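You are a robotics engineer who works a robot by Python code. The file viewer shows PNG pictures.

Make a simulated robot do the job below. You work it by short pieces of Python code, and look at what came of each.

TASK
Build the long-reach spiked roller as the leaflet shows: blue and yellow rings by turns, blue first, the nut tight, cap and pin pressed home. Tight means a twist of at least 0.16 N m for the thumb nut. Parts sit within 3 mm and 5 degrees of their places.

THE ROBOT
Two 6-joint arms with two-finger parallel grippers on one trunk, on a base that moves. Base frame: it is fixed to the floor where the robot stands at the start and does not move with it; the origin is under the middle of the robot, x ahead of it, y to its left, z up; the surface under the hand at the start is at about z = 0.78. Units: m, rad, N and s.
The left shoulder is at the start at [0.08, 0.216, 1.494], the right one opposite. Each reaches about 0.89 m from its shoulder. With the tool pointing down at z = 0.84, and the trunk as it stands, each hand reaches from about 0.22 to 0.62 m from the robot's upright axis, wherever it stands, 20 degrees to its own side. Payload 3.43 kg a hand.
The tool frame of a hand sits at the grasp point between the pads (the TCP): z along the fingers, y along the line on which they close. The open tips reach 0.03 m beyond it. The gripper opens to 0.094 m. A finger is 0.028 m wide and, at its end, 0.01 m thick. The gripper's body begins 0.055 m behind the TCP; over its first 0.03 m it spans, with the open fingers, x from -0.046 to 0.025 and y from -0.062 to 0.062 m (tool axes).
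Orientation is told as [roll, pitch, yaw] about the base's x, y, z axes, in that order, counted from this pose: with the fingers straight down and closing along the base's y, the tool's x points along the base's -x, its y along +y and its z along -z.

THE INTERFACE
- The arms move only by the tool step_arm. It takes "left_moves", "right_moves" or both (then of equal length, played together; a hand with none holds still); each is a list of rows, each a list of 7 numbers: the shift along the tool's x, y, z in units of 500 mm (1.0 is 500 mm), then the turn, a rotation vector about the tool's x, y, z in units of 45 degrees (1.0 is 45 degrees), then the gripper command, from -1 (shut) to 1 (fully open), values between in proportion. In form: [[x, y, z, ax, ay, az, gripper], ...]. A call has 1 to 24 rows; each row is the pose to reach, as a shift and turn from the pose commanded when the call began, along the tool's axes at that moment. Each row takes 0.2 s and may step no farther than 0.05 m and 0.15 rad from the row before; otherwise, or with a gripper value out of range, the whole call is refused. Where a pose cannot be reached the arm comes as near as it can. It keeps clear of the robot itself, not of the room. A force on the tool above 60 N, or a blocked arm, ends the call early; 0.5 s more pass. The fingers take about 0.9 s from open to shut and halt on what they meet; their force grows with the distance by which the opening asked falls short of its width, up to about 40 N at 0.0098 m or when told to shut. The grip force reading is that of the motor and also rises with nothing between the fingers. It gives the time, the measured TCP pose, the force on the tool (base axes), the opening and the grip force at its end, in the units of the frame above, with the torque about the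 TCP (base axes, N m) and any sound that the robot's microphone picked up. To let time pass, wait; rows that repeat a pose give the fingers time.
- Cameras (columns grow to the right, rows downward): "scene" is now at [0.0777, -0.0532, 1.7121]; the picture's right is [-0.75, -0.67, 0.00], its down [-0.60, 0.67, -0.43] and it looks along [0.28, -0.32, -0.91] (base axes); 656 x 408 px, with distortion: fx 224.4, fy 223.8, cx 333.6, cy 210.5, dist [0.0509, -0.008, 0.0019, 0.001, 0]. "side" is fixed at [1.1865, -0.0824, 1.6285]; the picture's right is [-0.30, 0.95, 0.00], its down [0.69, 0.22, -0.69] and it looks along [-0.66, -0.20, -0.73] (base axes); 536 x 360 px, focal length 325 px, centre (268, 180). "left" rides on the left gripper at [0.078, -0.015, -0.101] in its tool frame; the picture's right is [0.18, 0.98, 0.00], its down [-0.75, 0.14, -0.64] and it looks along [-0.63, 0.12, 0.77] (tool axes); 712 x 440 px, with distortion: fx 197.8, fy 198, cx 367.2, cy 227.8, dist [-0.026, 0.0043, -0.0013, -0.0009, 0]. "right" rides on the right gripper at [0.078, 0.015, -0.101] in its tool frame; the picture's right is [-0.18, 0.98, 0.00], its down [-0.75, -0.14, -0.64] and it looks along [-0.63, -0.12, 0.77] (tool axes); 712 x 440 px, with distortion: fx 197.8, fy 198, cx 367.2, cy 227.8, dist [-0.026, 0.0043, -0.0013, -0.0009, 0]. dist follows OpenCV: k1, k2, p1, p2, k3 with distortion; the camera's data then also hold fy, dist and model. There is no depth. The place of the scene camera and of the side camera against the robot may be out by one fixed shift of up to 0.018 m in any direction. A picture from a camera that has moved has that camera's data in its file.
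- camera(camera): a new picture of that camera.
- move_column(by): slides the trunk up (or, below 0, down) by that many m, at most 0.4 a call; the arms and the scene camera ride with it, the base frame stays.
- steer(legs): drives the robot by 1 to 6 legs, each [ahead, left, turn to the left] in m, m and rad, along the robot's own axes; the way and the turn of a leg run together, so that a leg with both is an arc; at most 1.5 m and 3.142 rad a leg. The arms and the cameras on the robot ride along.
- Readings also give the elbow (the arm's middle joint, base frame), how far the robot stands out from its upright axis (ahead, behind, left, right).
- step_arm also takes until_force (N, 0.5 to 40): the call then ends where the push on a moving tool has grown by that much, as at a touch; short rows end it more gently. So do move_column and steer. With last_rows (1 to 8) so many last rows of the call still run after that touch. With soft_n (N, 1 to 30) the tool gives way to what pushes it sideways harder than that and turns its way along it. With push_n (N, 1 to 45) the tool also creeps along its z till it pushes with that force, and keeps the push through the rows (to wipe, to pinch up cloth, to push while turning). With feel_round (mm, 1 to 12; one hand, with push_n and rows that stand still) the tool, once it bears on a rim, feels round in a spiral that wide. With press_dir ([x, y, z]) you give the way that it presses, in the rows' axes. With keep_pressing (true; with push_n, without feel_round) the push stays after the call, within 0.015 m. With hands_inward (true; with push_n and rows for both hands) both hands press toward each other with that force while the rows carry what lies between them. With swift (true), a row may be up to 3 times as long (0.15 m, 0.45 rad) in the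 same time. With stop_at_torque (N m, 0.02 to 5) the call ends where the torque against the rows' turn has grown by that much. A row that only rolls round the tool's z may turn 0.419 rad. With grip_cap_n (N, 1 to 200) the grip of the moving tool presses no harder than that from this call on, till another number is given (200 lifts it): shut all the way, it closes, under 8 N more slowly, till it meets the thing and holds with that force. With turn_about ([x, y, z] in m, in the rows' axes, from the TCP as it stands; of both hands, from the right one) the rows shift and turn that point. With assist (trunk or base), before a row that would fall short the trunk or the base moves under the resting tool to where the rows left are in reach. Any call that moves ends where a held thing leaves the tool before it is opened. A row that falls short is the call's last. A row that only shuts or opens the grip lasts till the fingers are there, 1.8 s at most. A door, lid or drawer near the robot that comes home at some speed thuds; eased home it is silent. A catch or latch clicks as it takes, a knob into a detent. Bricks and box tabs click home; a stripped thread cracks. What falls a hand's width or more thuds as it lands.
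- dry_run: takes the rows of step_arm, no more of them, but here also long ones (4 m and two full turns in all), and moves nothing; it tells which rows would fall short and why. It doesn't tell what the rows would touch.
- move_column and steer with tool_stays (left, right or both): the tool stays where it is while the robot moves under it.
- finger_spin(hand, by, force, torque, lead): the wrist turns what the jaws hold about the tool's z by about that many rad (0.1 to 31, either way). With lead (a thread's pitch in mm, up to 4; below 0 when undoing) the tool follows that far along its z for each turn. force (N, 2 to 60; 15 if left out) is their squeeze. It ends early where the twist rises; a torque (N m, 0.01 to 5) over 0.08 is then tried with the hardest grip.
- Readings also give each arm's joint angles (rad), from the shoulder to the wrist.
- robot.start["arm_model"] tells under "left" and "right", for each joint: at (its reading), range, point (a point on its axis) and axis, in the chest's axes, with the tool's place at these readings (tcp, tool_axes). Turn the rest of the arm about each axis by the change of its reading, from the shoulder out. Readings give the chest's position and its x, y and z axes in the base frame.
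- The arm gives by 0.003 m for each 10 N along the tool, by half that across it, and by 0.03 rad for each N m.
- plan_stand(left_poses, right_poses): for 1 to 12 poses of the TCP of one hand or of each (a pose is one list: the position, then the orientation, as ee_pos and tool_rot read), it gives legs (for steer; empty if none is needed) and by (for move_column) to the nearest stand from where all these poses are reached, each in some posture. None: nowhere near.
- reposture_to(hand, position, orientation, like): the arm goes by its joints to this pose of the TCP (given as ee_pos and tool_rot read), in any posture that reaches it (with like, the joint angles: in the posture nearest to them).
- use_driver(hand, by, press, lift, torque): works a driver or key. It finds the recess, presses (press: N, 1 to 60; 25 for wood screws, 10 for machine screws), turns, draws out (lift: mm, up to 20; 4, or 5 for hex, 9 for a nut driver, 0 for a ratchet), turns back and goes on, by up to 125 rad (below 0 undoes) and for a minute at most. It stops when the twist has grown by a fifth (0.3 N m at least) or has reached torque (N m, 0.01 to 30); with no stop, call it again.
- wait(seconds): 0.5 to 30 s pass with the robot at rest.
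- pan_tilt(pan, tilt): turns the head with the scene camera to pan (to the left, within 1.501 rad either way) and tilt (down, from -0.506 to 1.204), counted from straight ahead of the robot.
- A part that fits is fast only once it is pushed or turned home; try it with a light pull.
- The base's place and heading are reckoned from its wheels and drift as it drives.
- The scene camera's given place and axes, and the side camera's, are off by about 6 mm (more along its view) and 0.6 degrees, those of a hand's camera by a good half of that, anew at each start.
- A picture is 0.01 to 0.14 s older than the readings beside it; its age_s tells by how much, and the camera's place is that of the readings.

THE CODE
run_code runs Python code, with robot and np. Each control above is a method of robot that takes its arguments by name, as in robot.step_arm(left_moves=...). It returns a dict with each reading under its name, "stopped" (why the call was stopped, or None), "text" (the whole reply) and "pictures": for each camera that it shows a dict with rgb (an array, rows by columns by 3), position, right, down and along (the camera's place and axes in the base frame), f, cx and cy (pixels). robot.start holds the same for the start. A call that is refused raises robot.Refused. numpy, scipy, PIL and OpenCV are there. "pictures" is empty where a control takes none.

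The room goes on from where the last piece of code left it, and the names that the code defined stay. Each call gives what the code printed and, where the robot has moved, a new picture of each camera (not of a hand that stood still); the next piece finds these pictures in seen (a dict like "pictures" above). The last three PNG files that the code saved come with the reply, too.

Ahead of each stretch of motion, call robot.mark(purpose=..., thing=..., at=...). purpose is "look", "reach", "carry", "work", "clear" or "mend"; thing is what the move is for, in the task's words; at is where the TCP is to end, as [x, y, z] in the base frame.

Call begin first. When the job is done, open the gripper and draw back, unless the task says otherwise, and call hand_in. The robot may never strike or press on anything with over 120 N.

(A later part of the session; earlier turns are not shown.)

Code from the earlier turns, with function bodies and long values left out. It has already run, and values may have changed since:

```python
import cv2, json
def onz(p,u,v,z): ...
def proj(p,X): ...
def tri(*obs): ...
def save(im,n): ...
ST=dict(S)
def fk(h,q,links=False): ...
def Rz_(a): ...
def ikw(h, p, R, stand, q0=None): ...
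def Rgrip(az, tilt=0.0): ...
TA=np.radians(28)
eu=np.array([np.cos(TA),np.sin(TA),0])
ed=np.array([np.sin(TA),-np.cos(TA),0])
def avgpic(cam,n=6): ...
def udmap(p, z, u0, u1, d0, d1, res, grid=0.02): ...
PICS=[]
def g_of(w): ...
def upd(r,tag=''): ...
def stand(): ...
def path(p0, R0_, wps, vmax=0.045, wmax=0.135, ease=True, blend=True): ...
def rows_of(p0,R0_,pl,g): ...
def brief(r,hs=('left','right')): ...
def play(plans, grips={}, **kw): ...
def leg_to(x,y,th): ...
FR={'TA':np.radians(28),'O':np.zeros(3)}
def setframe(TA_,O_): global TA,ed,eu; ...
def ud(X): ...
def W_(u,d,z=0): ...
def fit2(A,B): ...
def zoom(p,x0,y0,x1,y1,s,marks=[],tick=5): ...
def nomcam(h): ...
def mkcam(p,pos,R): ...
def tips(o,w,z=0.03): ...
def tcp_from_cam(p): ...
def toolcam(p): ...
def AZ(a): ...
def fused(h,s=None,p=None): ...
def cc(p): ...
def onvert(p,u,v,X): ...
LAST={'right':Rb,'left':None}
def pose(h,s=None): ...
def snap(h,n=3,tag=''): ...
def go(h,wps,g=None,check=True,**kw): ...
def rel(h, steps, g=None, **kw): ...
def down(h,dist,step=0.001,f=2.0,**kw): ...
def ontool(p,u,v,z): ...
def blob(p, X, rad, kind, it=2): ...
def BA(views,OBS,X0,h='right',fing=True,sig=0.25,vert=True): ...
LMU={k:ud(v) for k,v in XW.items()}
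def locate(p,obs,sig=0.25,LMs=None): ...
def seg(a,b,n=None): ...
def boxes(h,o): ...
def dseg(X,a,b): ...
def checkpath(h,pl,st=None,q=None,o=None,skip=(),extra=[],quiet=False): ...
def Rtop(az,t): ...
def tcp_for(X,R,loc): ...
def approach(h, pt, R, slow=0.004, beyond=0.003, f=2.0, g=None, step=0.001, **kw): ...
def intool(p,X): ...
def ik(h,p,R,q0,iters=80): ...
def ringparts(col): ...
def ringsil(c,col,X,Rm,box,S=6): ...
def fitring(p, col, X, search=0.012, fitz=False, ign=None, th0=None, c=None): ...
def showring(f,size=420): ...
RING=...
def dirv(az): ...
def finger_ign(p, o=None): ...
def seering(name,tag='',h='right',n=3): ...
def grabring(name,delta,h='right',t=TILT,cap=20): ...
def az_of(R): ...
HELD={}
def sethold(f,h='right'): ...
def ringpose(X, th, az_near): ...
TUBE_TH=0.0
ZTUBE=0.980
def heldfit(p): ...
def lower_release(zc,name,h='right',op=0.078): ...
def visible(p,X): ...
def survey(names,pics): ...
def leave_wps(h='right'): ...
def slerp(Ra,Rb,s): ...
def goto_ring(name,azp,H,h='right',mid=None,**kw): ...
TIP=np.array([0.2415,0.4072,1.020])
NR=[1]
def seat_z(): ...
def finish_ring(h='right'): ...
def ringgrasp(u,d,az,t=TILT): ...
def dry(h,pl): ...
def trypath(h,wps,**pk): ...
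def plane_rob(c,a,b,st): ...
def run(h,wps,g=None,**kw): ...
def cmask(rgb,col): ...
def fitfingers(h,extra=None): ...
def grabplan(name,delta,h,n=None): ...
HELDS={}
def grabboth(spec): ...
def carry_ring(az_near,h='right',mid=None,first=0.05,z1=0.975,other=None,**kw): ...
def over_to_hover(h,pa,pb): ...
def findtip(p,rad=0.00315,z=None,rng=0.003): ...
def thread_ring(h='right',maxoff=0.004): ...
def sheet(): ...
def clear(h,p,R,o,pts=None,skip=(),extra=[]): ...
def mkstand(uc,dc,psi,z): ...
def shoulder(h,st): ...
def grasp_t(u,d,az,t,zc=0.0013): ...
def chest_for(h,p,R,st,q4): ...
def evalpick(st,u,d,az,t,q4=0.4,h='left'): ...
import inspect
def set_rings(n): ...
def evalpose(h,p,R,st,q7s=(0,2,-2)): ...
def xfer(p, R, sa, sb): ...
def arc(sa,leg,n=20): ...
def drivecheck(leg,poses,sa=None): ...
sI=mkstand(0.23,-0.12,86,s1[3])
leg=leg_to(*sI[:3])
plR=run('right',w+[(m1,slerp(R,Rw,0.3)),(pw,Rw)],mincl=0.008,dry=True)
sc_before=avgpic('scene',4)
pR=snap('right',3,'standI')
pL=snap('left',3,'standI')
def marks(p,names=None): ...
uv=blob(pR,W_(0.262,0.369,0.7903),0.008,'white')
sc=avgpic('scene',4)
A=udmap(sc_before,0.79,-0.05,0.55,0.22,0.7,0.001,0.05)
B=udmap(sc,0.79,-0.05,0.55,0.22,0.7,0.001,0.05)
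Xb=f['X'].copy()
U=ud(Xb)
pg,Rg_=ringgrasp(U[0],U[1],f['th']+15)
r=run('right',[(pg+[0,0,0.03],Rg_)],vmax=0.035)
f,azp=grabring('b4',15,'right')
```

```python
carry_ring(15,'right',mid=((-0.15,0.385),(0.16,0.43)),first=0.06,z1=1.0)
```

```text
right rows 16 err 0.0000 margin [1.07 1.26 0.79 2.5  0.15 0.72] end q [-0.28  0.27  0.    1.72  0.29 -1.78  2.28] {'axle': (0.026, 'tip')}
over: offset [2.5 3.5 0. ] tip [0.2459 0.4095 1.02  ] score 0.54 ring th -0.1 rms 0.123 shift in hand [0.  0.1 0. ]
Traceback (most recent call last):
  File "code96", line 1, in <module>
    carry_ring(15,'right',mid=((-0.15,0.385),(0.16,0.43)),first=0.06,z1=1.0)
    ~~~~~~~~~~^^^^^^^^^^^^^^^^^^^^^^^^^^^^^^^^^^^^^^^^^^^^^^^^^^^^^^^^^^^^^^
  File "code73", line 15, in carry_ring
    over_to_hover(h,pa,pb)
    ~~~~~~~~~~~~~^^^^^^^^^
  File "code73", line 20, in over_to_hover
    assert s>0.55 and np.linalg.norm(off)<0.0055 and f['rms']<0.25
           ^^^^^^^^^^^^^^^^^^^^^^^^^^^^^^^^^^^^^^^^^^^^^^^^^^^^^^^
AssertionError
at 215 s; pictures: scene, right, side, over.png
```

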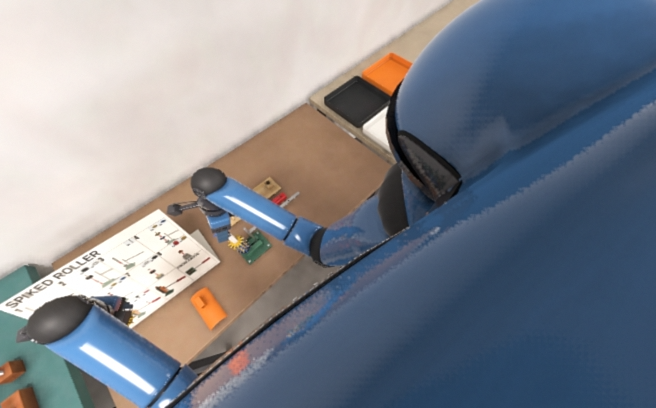

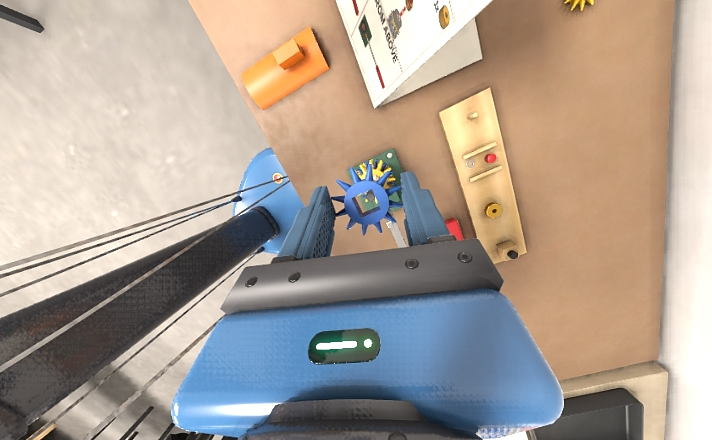

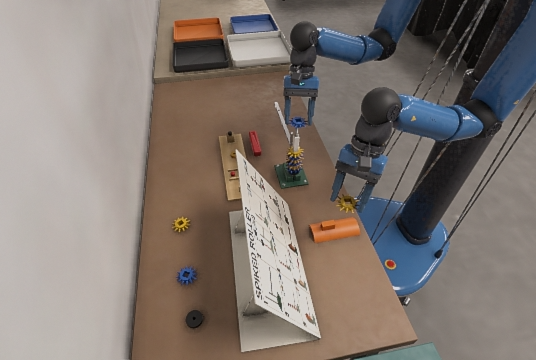

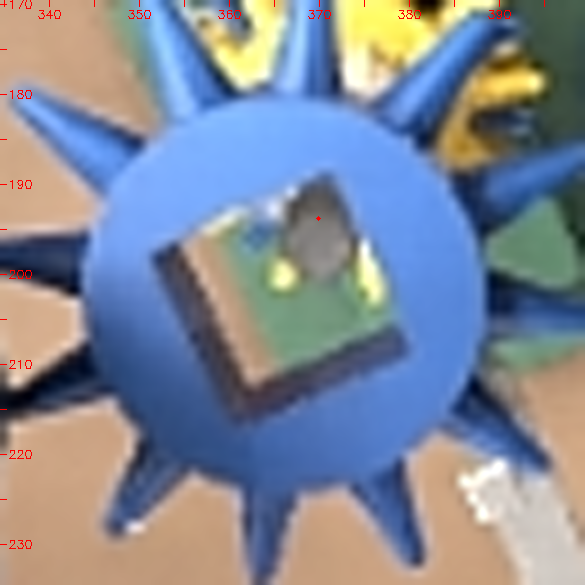

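```python
p=LAST['right']; c=cc(p); fh=heldfit(p)
X=onz(c,370.0,196.4,1.020); print('tip',ud(X),'ring',ud(fh['X']))
for n,kind,rad in (('s3','white',0.007),('nut','dark',0.008)):
    uv=blob(p,W_(*LMU[n]),rad,kind); print(n,uv,ud(onz(c,*uv,LMU[n][2]))-LMU[n])
print(proj(c,W_(*LMU['s3'])),proj(c,W_(*LMU['nut'])))
save(zoom(p,335,140,525,270,6,marks(p)),'R.png')
```

```text
tip [0.2439 0.4087 1.02  ] ring [0.2435 0.406  1.0326]
s3 [389.0807 154.9239] [0.0016 0.0009 0.    ]
nut [493.9364 210.5261] [ 0.0001 -0.0002  0.    ]
[[388.9698 155.9476]] [[494.0393 210.5405]]
at 215 s; pictures: R.png
```

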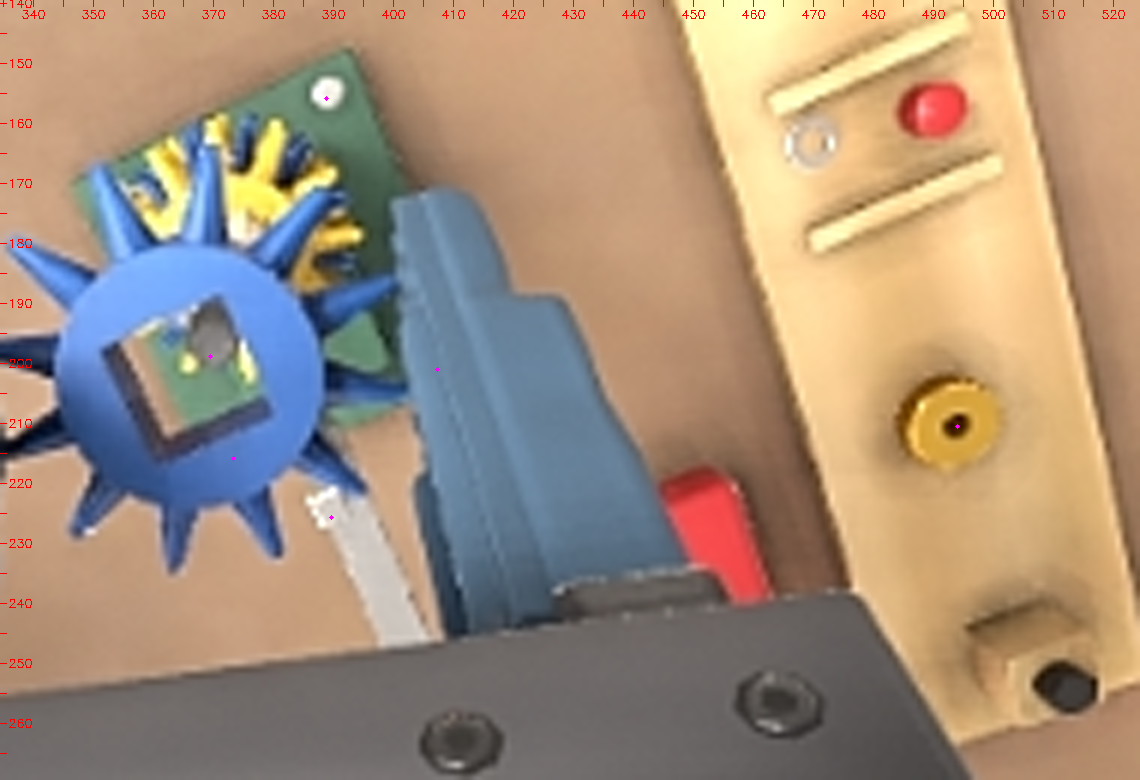

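```python
setframe(TA,FR['O']+0.0019*eu+0.0011*ed)
pb,Rb=ringpose(W_(TIP[0],TIP[1],ZTUBE+0.007+0.011),TUBE_TH,15); P_,R_=pose('right'); dv=pb-P_; print(dv)
robot.mark(purpose='carry',thing='blue ring',at=list(pb-[0,0,0.05]))
r=rel('right',[dv*[min(1,s*3),min(1,s*3),s] for s in (0.12,0.35,0.65,0.88,1)]); assert np.linalg.norm(r['right_wrist_force'])<2.5
ok,im=thread_ring('right')
if ok:
    f,im2=finish_ring('right'); save(im2,'seat.png'); set_rings(NR[0])
```

```text
[ 0.0011 -0.0023 -0.0346]
hover: offset [1.24 1.92 0.  ] score 0.94 ring th 0.07 z 1.0001
probe: None ring z 0.9768 [0.1, -0.3, 0.6] [0.0, 0.01, 0.0]
lowered to [0.2405 0.4077 0.9445] None [0.0, 0.2, 0.4]
released None 0.0781
seated 7 [0.2415 0.4076 0.9315] th 0.38 rms 0.151
at 222 s; pictures: scene, right, side, hover.png, seat.png
```

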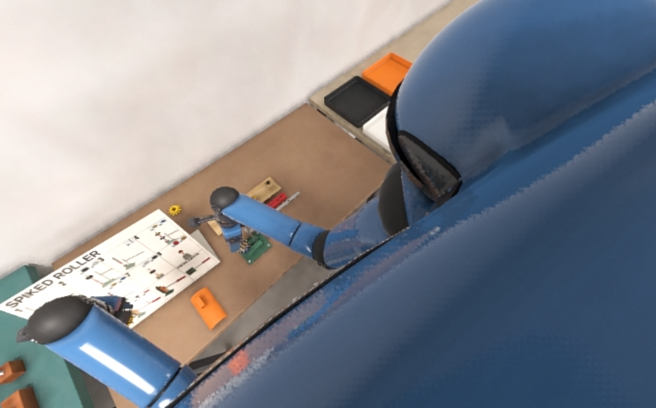

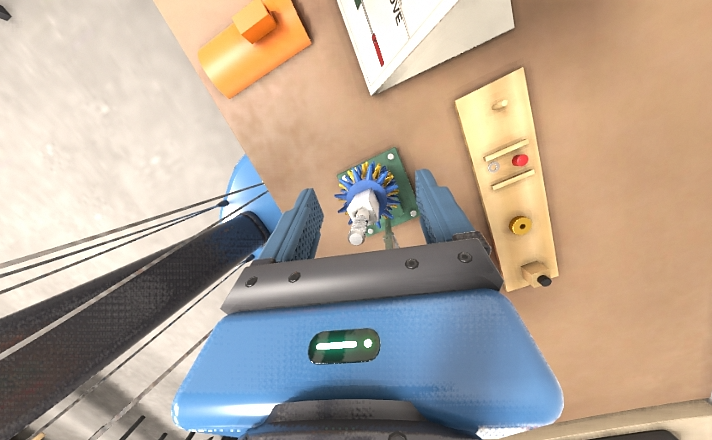

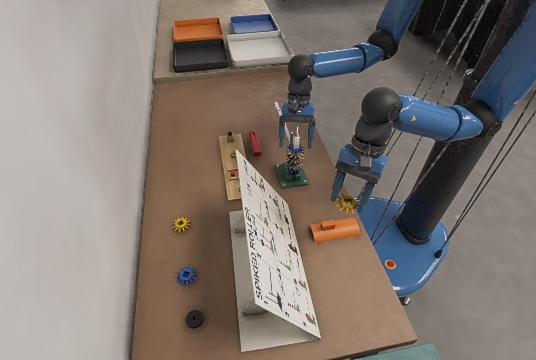

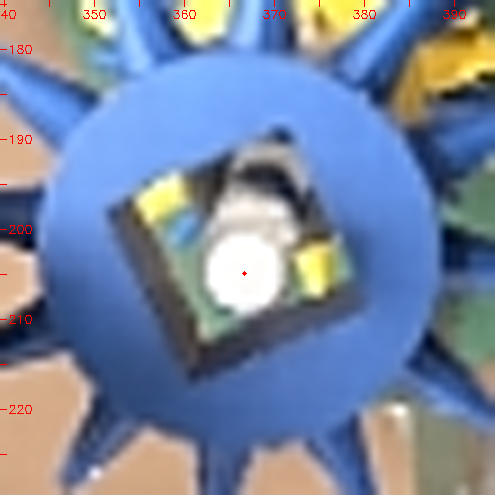

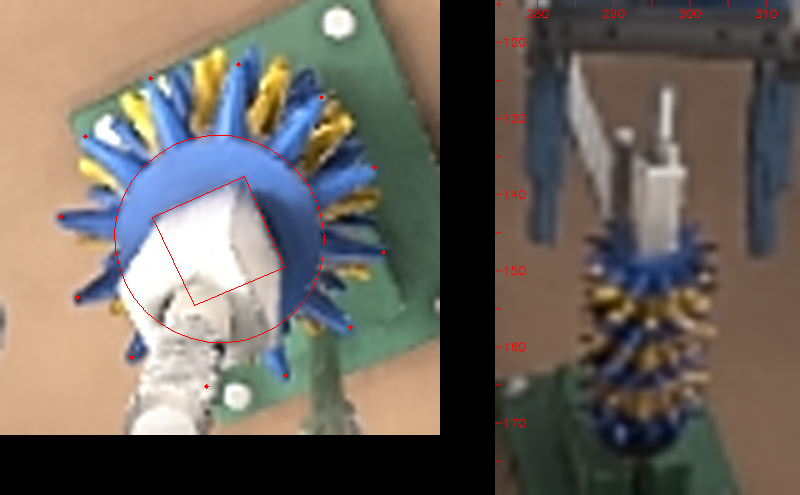

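```python
def over_to_hover(h,pa,pb):
    p=snap(h,3,'over'); f=heldfit(p); X,s=findtip(p,rng=0.004); off=(X-f['X'])*[1,1,0]
    print('over: offset',(ud(off+FR['O'])*1000).round(1),'tip',ud(X),'ring',ud(f['X']),'score %.2f'%s,'ring th %.1f rms %.3f'%(f['th'],f['rms']),'shift in hand',((intool(p,f['X'])-HELD['c'])*1000).round(1))
    save(zoom(p,335,170,400,235,9,[(proj(cc(p),X),(255,0,0),2)]),'over.png')
    assert s>0.55 and np.linalg.norm(off)<0.0055 and f['rms']<0.25
    sh=off*(0.6 if np.linalg.norm(off)>0.0028 else 0)
    r=rel(h,[sh+(pb-pa)*s for s in (0.25,0.5,0.72,0.9,1)]); assert np.linalg.norm(r[h+'_wrist_force'])<2.5
w=leave_wps('right'); p2,R=w[-1]
plR=run('right',w+[(W_(0.15,0.395,1.066),R),(W_(0.02,0.385,1.05),Rtop(20,15))],mincl=0.008,dry=True)
HELD.update(HELDS['left'])
pa,Ra_=ringpose(W_(TIP[0],TIP[1],TIP[2]+0.017),TUBE_TH,30); pb,_=ringpose(W_(TIP[0],TIP[1],ZTUBE+0.018),TUBE_TH,30)
p,R=pose('left'); m=p+0.8*(pa-p); m[2]=1.074
plL=run('left',[(m,slerp(R,Ra_,0.9)),(pa+[0,0,0.005],Ra_),(pa,Ra_)],mincl=0.008,dry=True,vmax=0.04)
plL=[(p,R)]*3+plL; n=max(len(plL),len(plR))
print([round(float(np.linalg.norm(plL[min(i,len(plL)-1)][0]-plR[min(i,len(plR)-1)][0])),2) for i in range(n)])
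robot.mark(purpose='carry',thing='yellow ring',at=list(pb-[0,0,0.05]))
r=play({'left':plL,'right':plR}); assert not r['stopped']
over_to_hover('left',pa,pb)
```

```text
right rows 8 err 0.0000 margin [1.58 1.29 0.69 2.54 0.08 0.75] end q [ 0.19  0.14  0.    1.86  0.27 -1.93  1.91] {'axle': (0.02, 'body'), 'tube': (0.027, 'tip'), 'rings': (0.016, 'tip')}
left rows 10 err 0.0000 margin [1.22 1.25 0.64 2.48 0.08 0.54] end q [-0.65  0.44  0.    1.46 -0.37 -1.89 -1.64] {'axle': (0.022, 'tip')}
DRY: left hand would fall short: row 8, 9, 10 (row 8: the arm would meet the other arm; short by 0.018 m and 0.0 rad; no clear posture reaches the last pose from here; it does with the base -0.1 m ahead and 0.0 to the left; with assist the robot looks for a place from which the rows are in reach)
[0.33, 0.33, 0.35, 0.38, 0.38, 0.39, 0.39, 0.37, 0.33, 0.29, 0.25, 0.23, 0.22]
over: offset [0.2 1.4 0. ] tip [0.2415 0.4087 1.02  ] ring [0.2413 0.4073 1.0362] score 0.60 ring th -0.4 rms 0.206 shift in hand [ 0.4 -0.1  0.2]
at 227 s; pictures: scene, right, left, side, over.png
```

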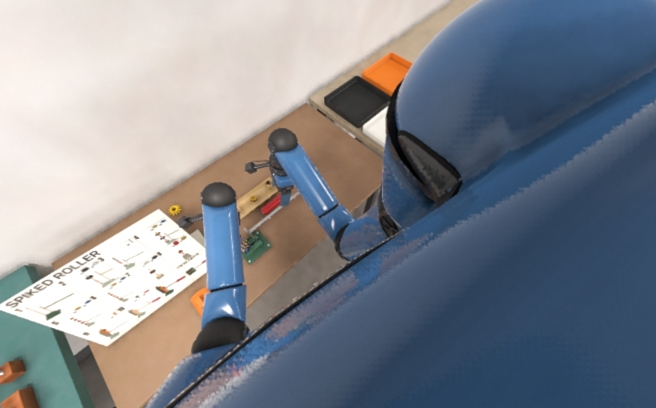

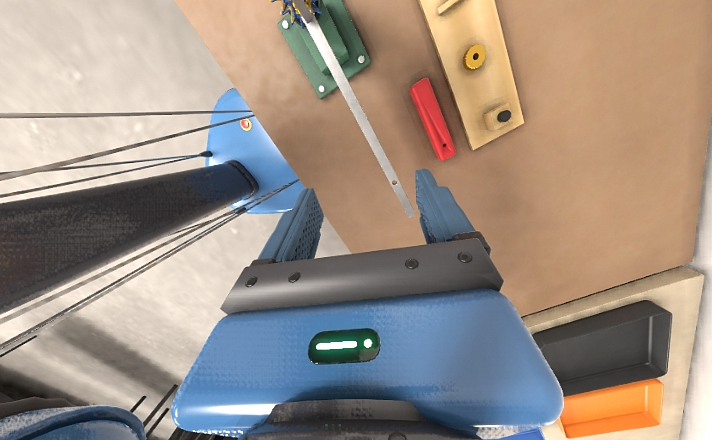

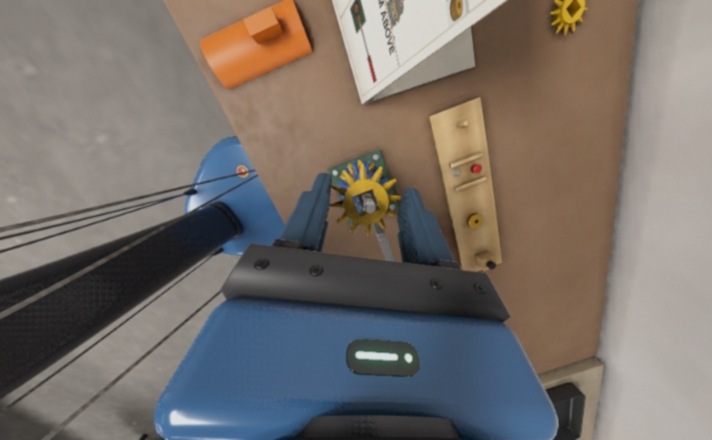

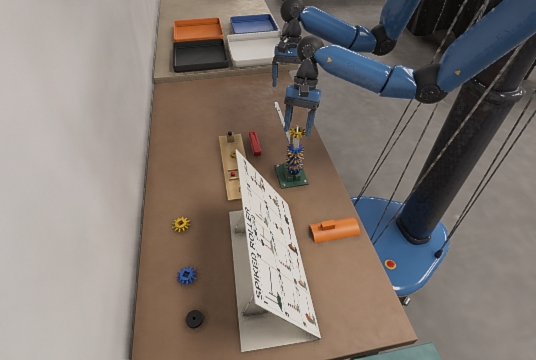

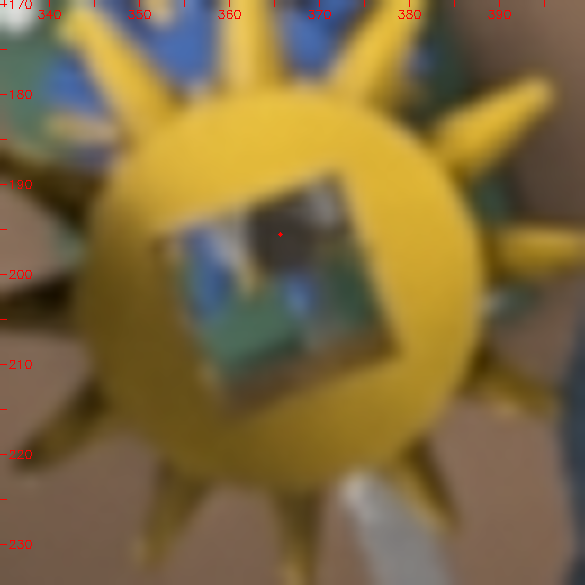

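```python
pBar=snap('right',6,'bar from park')
ok,im=thread_ring('left')
if ok:
    f,im2=finish_ring('left'); save(im2,'seat.png'); set_rings(NR[0])
```

```text
hover: offset [-0.93  1.87  0.  ] score 0.73 ring th -0.19 z 0.9979
probe: None ring z 0.9783 [-0.1, 1.1, 0.3] [-0.01, -0.01, 0.01]
lowered to [0.2409 0.4085 0.9455] None [0.2, -0.5, 1.1]
released None 0.0781
seated 8 [0.2414 0.4088 0.9455] th 0.22 rms 0.216
at 232 s; pictures: scene, left, side, hover.png, seat.png
```

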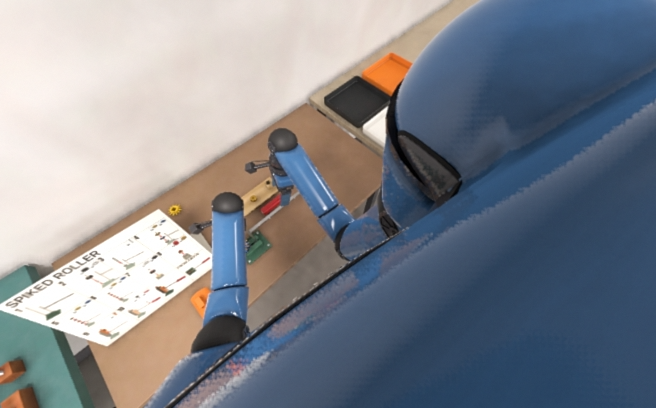

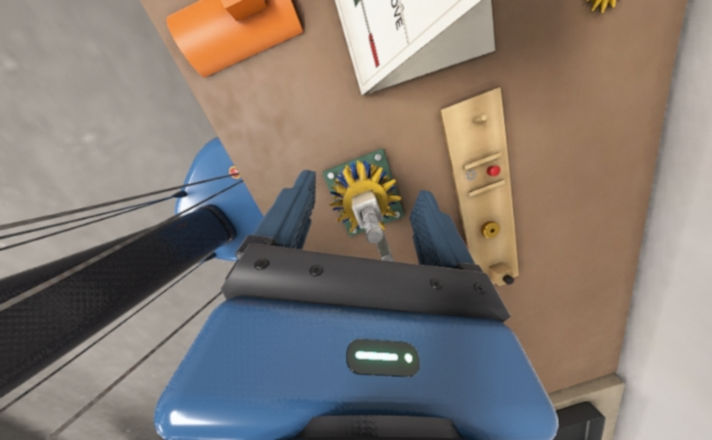

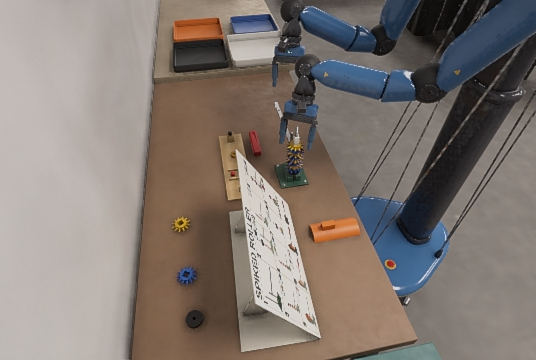

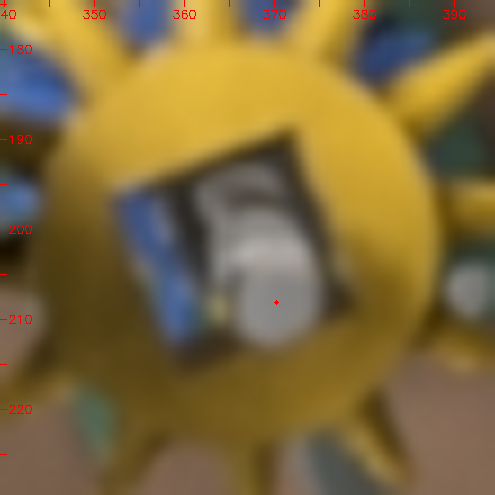

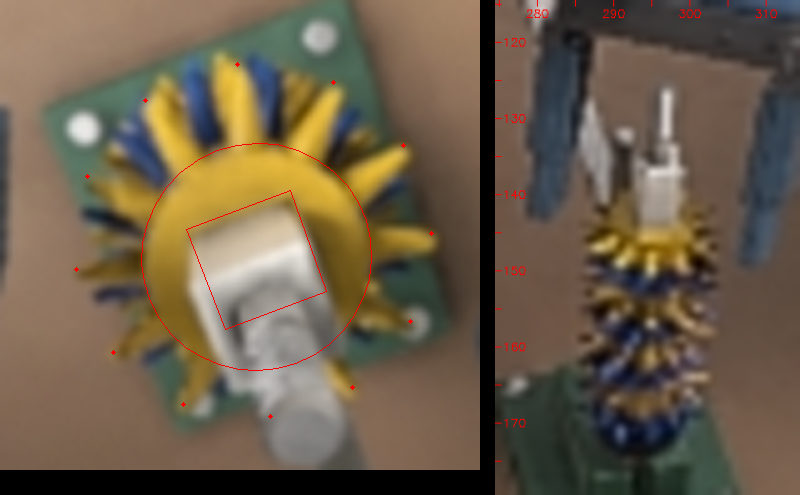

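```python
import itertools,time
def seedq(h,p,R,st,q4=0.6):
    s=shoulder(h,st); a=np.arctan2(*(p-0.205*R[:,2]-s)[1::-1])-st[2]; a=(a+np.pi)%(2*np.pi)-np.pi
    off=((np.arctan2(R[1,0],R[0,0])+np.pi-st[2]-a)+np.pi)%(2*np.pi)-np.pi
    return np.array([a if h=='left' else -a,0.6,0,q4,0,-1.2,np.clip(off if h=='left' else -off,-2.9,2.9)])
def pickeval(st,u,d,az,t,zc=0.0013):
    p,R=grasp_t(u,d,az,t,zc); q=seedq('left',p,R,st); res=[]
    for H in (0,0.02,0.05,0.1,0.16):
        q,e,pts=ikw('left',p+[0,0,H],R,st,q); res.append(round(float(clear('left',p+[0,0,H],R,0.078,pts)['leaflet'][0]),3))
        if H==0: q0=q; e0=e
    return 'e%.3f q4 %.2f q7 %.2f'%(e0,q0[3],q0[6]),res
t0=time.time()
for S in [(0.49,0.075,135),(0.50,0.075,142),(0.50,0.075,150),(0.46,0.075,142)]:
    st=mkstand(*S,1.503); print(S,ud(shoulder('left',st)))
    for nm,u,d,azs in (('b3',0.539,0.781,(-16,-106,14,44)),('y2',0.3624,0.794,(-3,-93,27)),('k2',0.6595,0.764,(0,-45,-90,30))):
        for az in azs: print('  ',nm,az,pickeval(st,u,d,az,10))
    for az in (120,135,150): print('   axle',az,evalpose('left',W_(TIP[0],TIP[1],1.068),Rtop(az,10),st,q7s=(-2.5,)))
print(time.time()-t0)
```

```text
(0.49, 0.075, 135) [0.5862 0.284  1.5032]
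   b3 -16 ('e0.021 q4 0.35 q7 -1.04', [0.036, 0.061, 0.056, 0.06, 0.08])
   b3 -106 ('e0.033 q4 0.35 q7 0.32', [0.046, 0.072, 0.092, 0.078, 0.088])
   b3 14 ('e0.010 q4 0.35 q7 -1.53', [0.028, 0.037, 0.032, 0.048, 0.074])
   b3 44 ('e0.000 q4 0.40 q7 -2.07', [0.016, 0.011, 0.018, 0.041, 0.071])
   y2 -3 ('e0.057 q4 0.35 q7 -0.97', [0.038, 0.061, 0.083, 0.119, 0.118])
   y2 -93 ('e0.066 q4 0.35 q7 0.41', [0.051, 0.075, 0.097, 0.106, 0.113])
   y2 27 ('e0.046 q4 0.35 q7 -1.46', [0.03, 0.053, 0.075, 0.091, 0.1])
   k2 0 ('e0.022 q4 0.22 q7 -1.50', [0.032, 0.017, 0.022, 0.043, 0.072])
   k2 -45 ('e0.019 q4 0.35 q7 -0.80', [0.035, 0.06, 0.049, 0.057, 0.076])
   k2 -90 ('e0.027 q4 0.35 q7 -0.13', [0.039, 0.064, 0.078, 0.067, 0.077])
   k2 30 ('e0.000 q4 0.60 q7 -2.09', [-0.003, -0.001, 0.011, 0.037, 0.07])
   axle 120 (np.float64(0.0), np.float64(-0.0372218759241536), [-0.51, 0.03, 0.0, 2.07, -0.13, -1.97, -2.43])
   axle 135 (np.float64(0.0), np.float64(-0.062058265099658616), [-0.49, 0.01, 0.0, 2.09, -0.09, -1.95, -2.69])
   axle 150 (np.float64(0.0), np.float64(-0.04433356420557466), [-0.46, 0.0, 0.0, 2.1, -0.04, -1.93, -2.96])
(0.5, 0.075, 142) [0.5701 0.2941 1.5032]
   b3 -16 ('e0.014 q4 0.35 q7 -1.06', [0.038, 0.063, 0.044, 0.054, 0.075])
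   b3 -106 ('e0.027 q4 0.35 q7 0.29', [0.048, 0.074, 0.092, 0.07, 0.082])
   b3 14 ('e0.005 q4 0.32 q7 -1.54', [0.031, 0.023, 0.026, 0.044, 0.071])
   b3 44 ('e0.000 q4 0.58 q7 -2.12', [0.004, 0.005, 0.014, 0.038, 0.068])
   y2 -3 ('e0.047 q4 0.35 q7 -0.99', [0.04, 0.064, 0.086, 0.104, 0.103])
   y2 -93 ('e0.056 q4 0.35 q7 0.39', [0.053, 0.079, 0.1, 0.106, 0.113])
   y2 27 ('e0.036 q4 0.35 q7 -1.48', [0.033, 0.056, 0.077, 0.075, 0.091])
   k2 0 ('e0.000 q4 0.45 q7 -1.56', [0.016, 0.012, 0.019, 0.041, 0.069])
   k2 -45 ('e0.014 q4 0.35 q7 -0.83', [0.036, 0.053, 0.043, 0.053, 0.075])
   k2 -90 ('e0.022 q4 0.35 q7 -0.16', [0.041, 0.066, 0.062, 0.063, 0.077])
   k2 30 ('e0.000 q4 0.68 q7 -2.13', [-0.008, -0.003, 0.009, 0.035, 0.068])
   axle 120 (np.float64(0.0), np.float64(-0.029070071697599786), [-0.4, -0.02, 0.0, 2.13, -0.13, -1.98, -2.41])
   axle 135 (np.float64(0.0), np.float64(-0.0553984087462438), [-0.38, -0.04, 0.0, 2.14, -0.09, -1.95, -2.68])
   axle 150 (np.float64(0.0), np.float64(-0.057354794154875766), [-0.35, -0.05, 0.0, 2.15, -0.04, -1.94, -2.94])
(0.5, 0.075, 150) [0.5389 0.3017 1.5032]
   b3 -16 ('e0.008 q4 0.35 q7 -1.11', [0.039, 0.042, 0.037, 0.05, 0.072])
   b3 -106 ('e0.023 q4 0.35 q7 0.24', [0.05, 0.076, 0.07, 0.065, 0.077])
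   b3 14 ('e0.000 q4 0.47 q7 -1.62', [0.02, 0.016, 0.022, 0.041, 0.068])
   b3 44 ('e0.000 q4 0.69 q7 -2.20', [-0.003, 0.001, 0.011, 0.036, 0.066])
   y2 -3 ('e0.035 q4 0.35 q7 -1.03', [0.043, 0.067, 0.088, 0.08, 0.089])
   y2 -93 ('e0.046 q4 0.35 q7 0.34', [0.056, 0.082, 0.102, 0.106, 0.102])
   y2 27 ('e0.024 q4 0.35 q7 -1.52', [0.035, 0.059, 0.06, 0.062, 0.082])
   k2 0 ('e0.000 q4 0.50 q7 -1.64', [0.013, 0.011, 0.019, 0.04, 0.068])
   k2 -45 ('e0.012 q4 0.35 q7 -0.89', [0.038, 0.061, 0.041, 0.052, 0.074])
   k2 -90 ('e0.022 q4 0.35 q7 -0.22', [0.042, 0.067, 0.062, 0.062, 0.077])
   k2 30 ('e0.000 q4 0.70 q7 -2.21', [-0.008, -0.004, 0.009, 0.035, 0.067])
   axle 120 (np.float64(0.0), np.float64(-0.02531018501840432), [-0.26, -0.11, 0.0, 2.22, -0.13, -1.98, -2.42])
   axle 135 (np.float64(0.0), np.float64(-0.05337095614586551), [-0.24, -0.12, 0.0, 2.23, -0.09, -1.95, -2.68])
   axle 150 (np.float64(0.0), np.float64(-0.04996292960377158), [-0.21, -0.13, 0.0, 2.24, -0.04, -1.94, -2.95])
(0.46, 0.075, 142) [0.5301 0.2941 1.5032]
   b3 -16 ('e0.012 q4 0.35 q7 -1.14', [0.038, 0.062, 0.041, 0.052, 0.074])
   b3 -106 ('e0.027 q4 0.35 q7 0.22', [0.048, 0.074, 0.092, 0.07, 0.081])
   b3 14 ('e0.000 q4 0.31 q7 -1.62', [0.032, 0.02, 0.024, 0.043, 0.07])
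   b3 44 ('e0.000 q4 0.62 q7 -2.21', [0.001, 0.003, 0.013, 0.037, 0.068])
   y2 -3 ('e0.037 q4 0.35 q7 -1.05', [0.041, 0.066, 0.087, 0.082, 0.092])
   y2 -93 ('e0.049 q4 0.35 q7 0.32', [0.054, 0.08, 0.101, 0.106, 0.106])
   y2 27 ('e0.026 q4 0.35 q7 -1.54', [0.033, 0.058, 0.066, 0.063, 0.083])
   k2 0 ('e0.000 q4 0.30 q7 -1.63', [0.028, 0.017, 0.022, 0.042, 0.071])
   k2 -45 ('e0.017 q4 0.35 q7 -0.91', [0.037, 0.061, 0.048, 0.056, 0.076])
   k2 -90 ('e0.027 q4 0.35 q7 -0.23', [0.041, 0.066, 0.078, 0.067, 0.077])
   k2 30 ('e0.000 q4 0.62 q7 -2.22', [-0.003, -0.0, 0.011, 0.037, 0.069])
   axle 120 (np.float64(0.0), np.float64(-0.029485720256933412), [-0.37, -0.13, 0.0, 2.23, -0.13, -1.98, -2.45])
   axle 135 (np.float64(0.0), np.float64(-0.056635055674642), [-0.34, -0.14, 0.0, 2.25, -0.08, -1.95, -2.72])
   axle 150 (np.float64(0.0), np.float64(-0.01656439230441631), [-0.31, -0.15, 0.0, 2.26, -0.03, -1.94, -2.99])
17.7286434173584
at 232 s; pictures: none, as the robot has not moved
```

```python
for S in [(0.49,0.075,135),(0.50,0.075,142),(0.50,0.075,150),(0.46,0.075,145),(0.50,0.06,145)]:
    st=mkstand(*S,1.503); print(S,ud(shoulder('left',st)))
    for nm,u,d,azs in (('b3',0.539,0.781,(-16,-106)),('y2',0.3624,0.794,(-3,-93)),('k2',0.6595,0.764,(0,-30,-60))):
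        print('  ',nm,[(az,t)+tuple(evalpick(st,u,d,az,t,0.45)[k] for k in (0,))+(evalpick(st,u,d,az,t,0.45)[2][6:11],) for az in azs for t in (10,18)])
pL=LAST['left']; 
save(udmap(cc(LAST['left']),0.78,0.0,0.5,0.5,1.0,0.0007,0.05),'wall.png')
```

```text
(0.49, 0.075, 135) [0.5862 0.284  1.5032]
   b3 [(-16, 10, 0.018, '1.458'), (-16, 18, 0.011, '1.437'), (-106, 10, 0.019, '1.431'), (-106, 18, 0.004, '1.389')]
   y2 [(-3, 10, -0.001, '1.375'), (-3, 18, -0.015, '1.345'), (-93, 10, -0.008, '1.346'), (-93, 18, -0.016, '1.290')]
   k2 [(0, 10, 0.014, '1.495'), (0, 18, 0.009, '1.490'), (-30, 10, 0.017, '1.473'), (-30, 18, 0.013, '1.453'), (-60, 10, 0.018, '1.455'), (-60, 18, 0.012, '1.421')]
(0.5, 0.075, 142) [0.5701 0.2941 1.5032]
   b3 [(-16, 10, 0.023, '1.472'), (-16, 18, 0.017, '1.452'), (-106, 10, 0.024, '1.445'), (-106, 18, 0.01, '1.404')]
   y2 [(-3, 10, 0.008, '1.400'), (-3, 18, -0.004, '1.373'), (-93, 10, 0.002, '1.372'), (-93, 18, -0.005, '1.321')]
   k2 [(0, 10, 0.017, '1.503'), (0, 18, 0.012, '1.499'), (-30, 10, 0.021, '1.483'), (-30, 18, 0.017, '1.464'), (-60, 10, 0.022, '1.465'), (-60, 18, 0.017, '1.432')]
(0.5, 0.075, 150) [0.5389 0.3017 1.5032]
   b3 [(-16, 10, 0.026, '1.484'), (-16, 18, 0.021, '1.466'), (-106, 10, 0.028, '1.455'), (-106, 18, 0.015, '1.415')]
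   y2 [(-3, 10, 0.016, '1.428'), (-3, 18, 0.007, '1.404'), (-93, 10, 0.012, '1.399'), (-93, 18, 0.004, '1.352')]
   k2 [(0, 10, 0.018, '1.506'), (0, 18, 0.014, '1.504'), (-30, 10, 0.022, '1.486'), (-30, 18, 0.02, '1.469'), (-60, 10, 0.023, '1.467'), (-60, 18, 0.019, '1.436')]
(0.46, 0.075, 145) [0.5185 0.2975 1.5032]
   b3 [(-16, 10, 0.025, '1.480'), (-16, 18, 0.02, '1.464'), (-106, 10, 0.026, '1.448'), (-106, 18, 0.012, '1.407')]
   y2 [(-3, 10, 0.017, '1.433'), (-3, 18, 0.008, '1.411'), (-93, 10, 0.013, '1.402'), (-93, 18, 0.004, '1.355')]
   k2 [(0, 10, 0.017, '1.499'), (0, 18, 0.013, '1.497'), (-30, 10, 0.02, '1.477'), (-30, 18, 0.018, '1.461'), (-60, 10, 0.021, '1.457'), (-60, 18, 0.016, '1.426')]
(0.5, 0.06, 145) [0.5585 0.2825 1.5032]
   b3 [(-16, 10, 0.018, '1.461'), (-16, 18, 0.012, '1.441'), (-106, 10, 0.018, '1.431'), (-106, 18, 0.003, '1.388')]
   y2 [(-3, 10, 0.004, '1.392'), (-3, 18, -0.008, '1.365'), (-93, 10, -0.003, '1.361'), (-93, 18, -0.012, '1.307')]
   k2 [(0, 10, 0.013, '1.491'), (0, 18, 0.009, '1.487'), (-30, 10, 0.016, '1.468'), (-30, 18, 0.013, '1.449'), (-60, 10, 0.016, '1.449'), (-60, 18, 0.01, '1.415')]
at 232 s; pictures: wall.png
```

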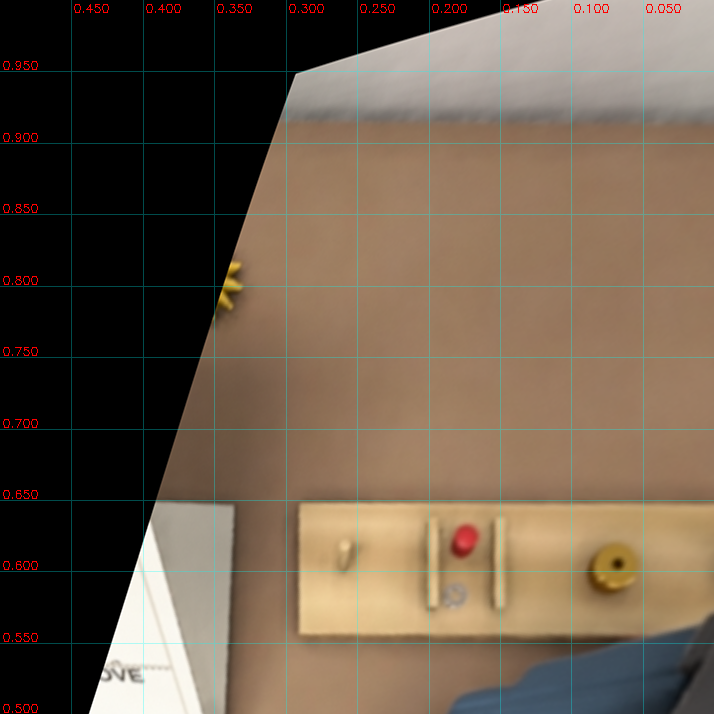

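```python
def drystand(h,poses,s2):
    sn=stand(); s2=s2.copy(); pl=path(*pose(h),[xfer(p,R,s2,sn) for p,R in poses],vmax=0.1,wmax=0.3,ease=False); return dry(h,pl)
for S in [(0.50,0.075,150),(0.48,0.075,150),(0.50,0.075,156),(0.46,0.075,150)]:
    st=mkstand(*S,1.503); print(S,ud(shoulder('left',st)))
    print('   ',[(nm,az,evalpick(st,u,d,az,10,0.45)[0],evalpick(st,u,d,az,10,0.45)[2][6:11]) for nm,u,d,az in (('b3',0.539,0.781,-16),('y2',0.3624,0.794,-3),('k2',0.6595,0.764,-30))])
    for az in (120,135):
        print('   ',az,evalpose('left',W_(TIP[0],TIP[1],1.068),Rtop(az,10),st,q7s=(-2.5,)),drystand('left',[(W_(0.3,0.6,1.05),Rtop(70,10)),(W_(TIP[0],TIP[1],1.068),Rtop(az,10)),(W_(TIP[0],TIP[1],0.985),Rtop(az,10))],st))
print(ST['stands out'])
```

```text
(0.5, 0.075, 150) [0.5389 0.3017 1.5032]
    [('b3', -16, 0.026, '1.484'), ('y2', -3, 0.016, '1.428'), ('k2', -30, 0.022, '1.486')]
    120 (np.float64(0.0), np.float64(-0.02531018501840432), [-0.26, -0.11, 0.0, 2.22, -0.13, -1.98, -2.42]) every row is in reach
    135 (np.float64(0.0), np.float64(-0.05337095614586551), [-0.24, -0.12, 0.0, 2.23, -0.09, -1.95, -2.68]) every row is in reach
(0.48, 0.075, 150) [0.5189 0.3017 1.5032]
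    [('b3', -16, 0.027, '1.485'), ('y2', -3, 0.019, '1.438'), ('k2', -30, 0.022, '1.482')]
    120 (np.float64(0.0), np.float64(-0.02967149046342099), [-0.24, -0.16, 0.0, 2.27, -0.13, -1.98, -2.43]) every row is in reach
    135 (np.float64(0.0), np.float64(-0.05820812926139185), [-0.22, -0.18, 0.0, 2.28, -0.09, -1.95, -2.7]) every row is in reach
(0.5, 0.075, 156) [0.515  0.3046 1.5032]
    [('b3', -16, 0.028, '1.488'), ('y2', -3, 0.021, '1.443'), ('k2', -30, 0.023, '1.484')]
    120 (np.float64(0.0), np.float64(-0.030026638189056376), [-0.15, -0.17, 0.0, 2.28, -0.13, -1.98, -2.43]) every row is in reach
    135 (np.float64(0.0), np.float64(-0.059105726452945095), [-0.12, -0.19, 0.0, 2.29, -0.09, -1.95, -2.7]) every row is in reach
(0.46, 0.075, 150) [0.4989 0.3017 1.5032]
    [('b3', -16, 0.027, '1.485'), ('y2', -3, 0.021, '1.446'), ('k2', -30, 0.021, '1.477')]
    120 (np.float64(0.0), np.float64(-0.03803973741560629), [-0.22, -0.22, 0.0, 2.32, -0.13, -1.97, -2.45]) every row is in reach
    135 (np.float64(0.0), np.float64(-0.0669667646130343), [-0.19, -0.23, 0.0, 2.33, -0.08, -1.94, -2.72]) every row is in reach
[0.576, 0.384, 0.371, 0.36]
at 232 s; pictures: scene, side
```

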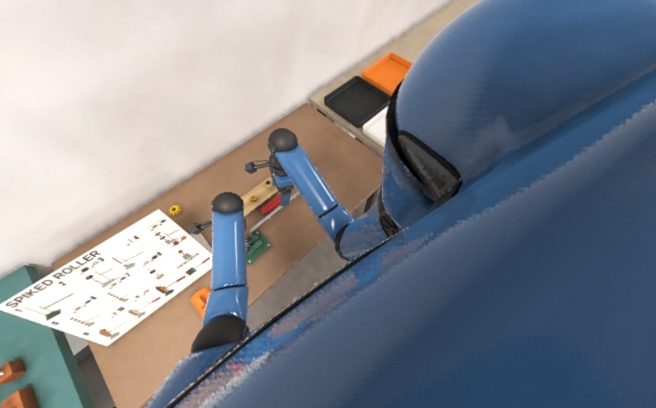

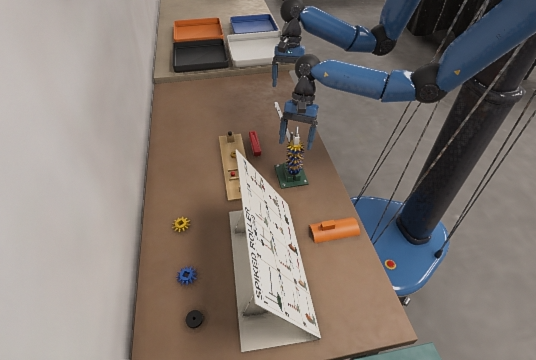

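```python
d3=avgpic('side',4); pLn=LAST['left']
X,res=tri((d3,390.5,265),(cc(pBar),246.5,124.5),(cc(pLn),235.5,172.5)); print('button',ud(X),res)
save(zoom(d3,340,180,470,330,6,tick=10),'base.png')
zb=X[2]-0.02
save(udmap(d3,zb,-0.3,0.9,-0.6,0.4,0.0015,0.1),'basemap.png')
pk=[p for p in PICS if p['tag']=='standI' and p['hand']=='left'][0]
save(zoom(pk,130,0,330,130,5,tick=10),'leg.png')
```

```text
button [ 0.3789 -0.055   0.257 ] [array([-2.8,  1.2]), array([-1.5,  0.6]), array([-1.7,  1. ])]
at 232 s; pictures: base.png, basemap.png, leg.png
```

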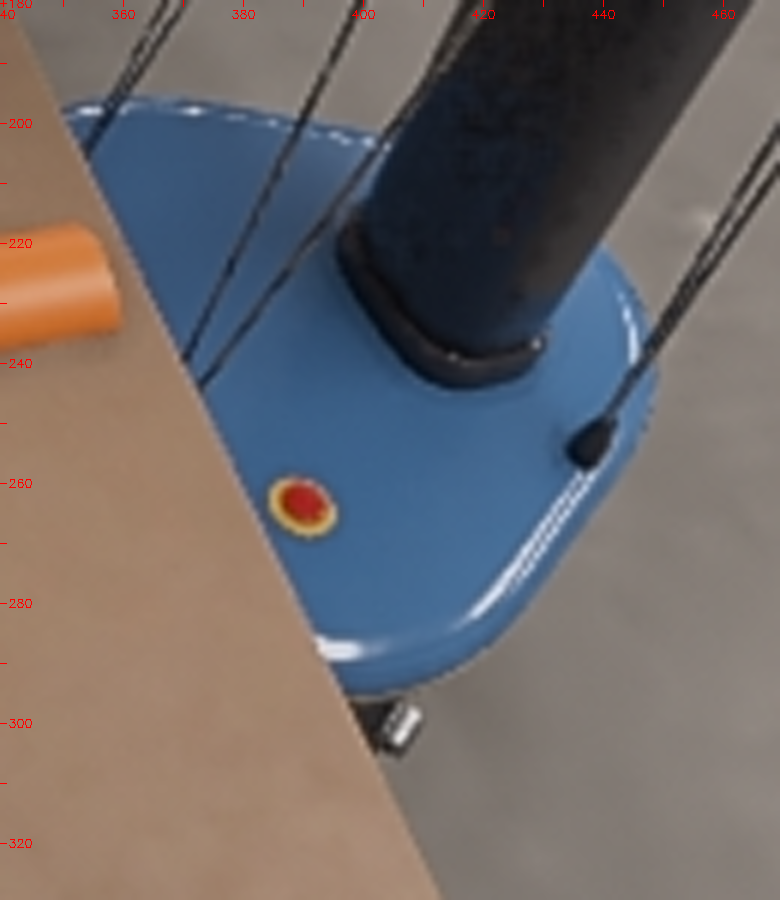

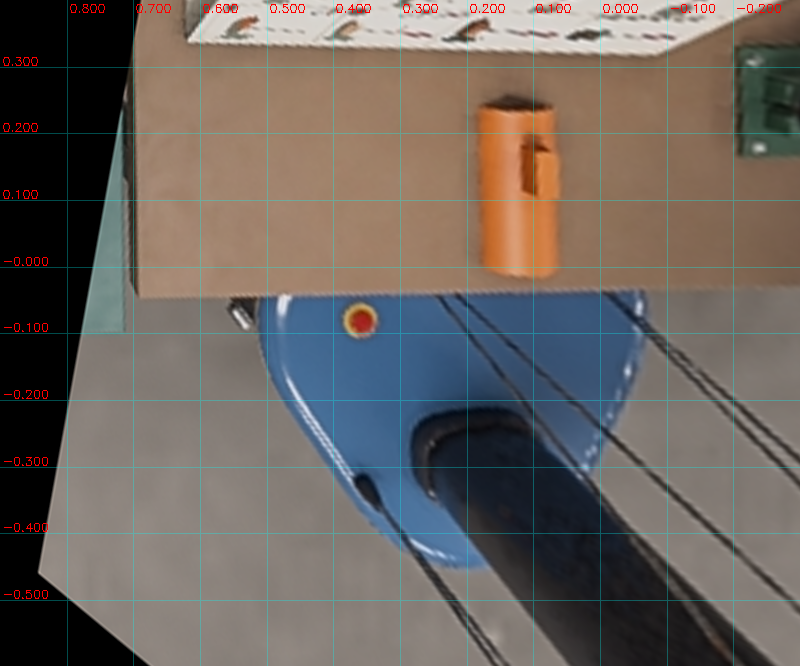

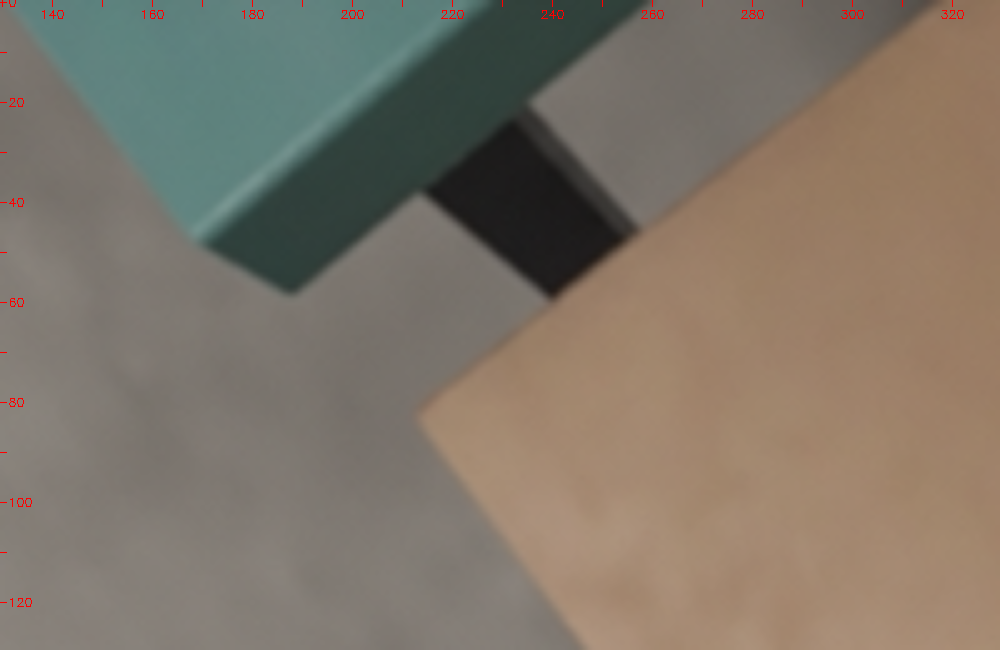

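```python
s1=stand(); s2=mkstand(0.48,0.073,151,s1[3]); leg=leg_to(*s2[:3]); print(leg)
p,R=pose('left'); w1=p.copy(); w1[2]=1.025; w2=p+0.02*dirv(80); w2[2]=1.075
plL=run('left',[(w1,R),(w2,R)],mincl=0.008,dry=True); qL=checkpath('left',plL,quiet=True)[-1][0]
drivecheck(leg,{'left':(w2,R,qL),'right':(*pose('right'),np.array(ST['right_joint angles']))})
```

```text
[0.04750754584914416, 0.33088155474106246, -1.1335115967396006]
left rows 3 err 0.0000 margin [1.22 1.57 1.16 2.49 0.13 1.34] end q [-0.62  0.49  0.    1.41 -0.37 -1.88 -1.66] {'axle': (0.022, 'body'), 'post': (0.031, 'tip'), 'tube': (0.026, 'tip'), 'rings': (0.01, 'tip')}
centre u,d range [ 0.2261 -0.1162] [0.48  0.073]
left ends [-0.0053  0.3134  1.075 ] az 95 [-0.62  0.49  0.    1.41 -0.37 -1.88 -1.66] {'axle': (0.022, 'tip'), 'post': (0.087, 'tip'), 'tube': (0.06, 'tip'), 'rings': (0.069, 'tip')}
right ends [-0.0617  0.0962  1.05  ] az 85 [ 0.19  0.14  0.    1.86  0.27 -1.93  1.9 ] {}
at 232 s; pictures: scene, side
```

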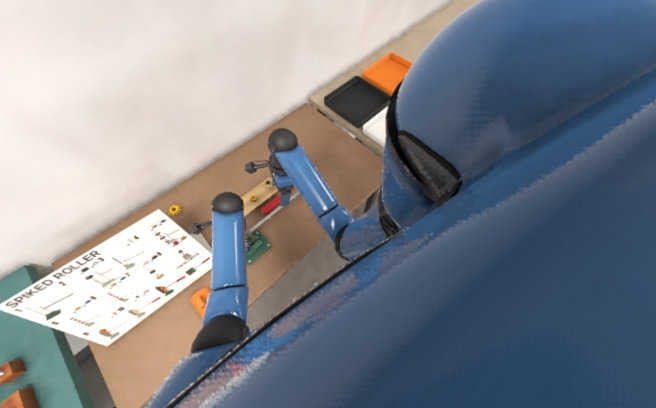

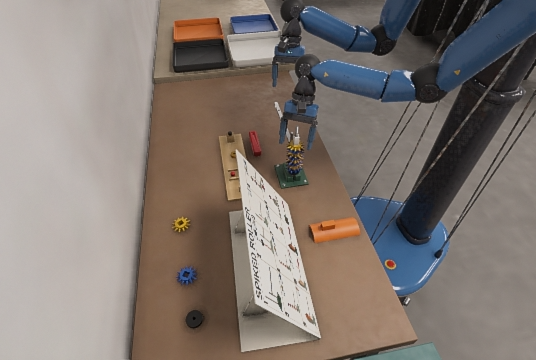

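```python
robot.mark(purpose='clear',thing='yellow ring',at=list(w2))
plL=run('left',[(w1,R),(w2,R)],mincl=0.008,dry=True,vmax=0.035)
r=play({'left':plL}); assert not r['stopped']
robot.mark(purpose='reach',thing='blue ring',at=list(W_(0.539,0.781,0.815)))
r=upd(robot.steer(legs=[leg]),'steer'); brief(r); print(r['robot x, y, heading'],s2,ud(stand()[:2]))
pL=snap('left',4,'stand2')
save(zoom(pL,0,0,712,440,2,marks(pL),tick=25),'L.png')
```

```text
left rows 5 err 0.0000 margin [1.22 1.57 1.16 2.49 0.13 1.34] end q [-0.62  0.49  0.    1.41 -0.37 -1.88 -1.66] {'axle': (0.022, 'body'), 'post': (0.031, 'tip'), 'tube': (0.026, 'tip'), 'rings': (0.01, 'tip')}
t 236.3 stopped None chest z 1.501 {}
  left ud [-0.0053  0.3089  1.0741] rot [0.005, 0.355, 1.962] F [0.5, 0.1, 0.3] T [0.0, 0.0, 0.02] open 0.0781 grip 0.1 q [-0.616, 0.489, 0.0, 1.412, -0.374, -1.883, -1.667]
  right ud [-0.0647  0.0909  1.0506] rot [0.0, 0.261, 2.138] F [0.0, -0.2, 0.1] T [0.0, 0.01, 0.01] open 0.0781 grip 0.1 q [0.194, 0.143, 0.0, 1.861, 0.271, -1.934, 1.897]
[0.455, 0.161, -2.16] [ 0.4592  0.1597 -2.1548  1.5022] [0.4791 0.0698]
at 236 s; pictures: scene, right, left, side, L.png
```

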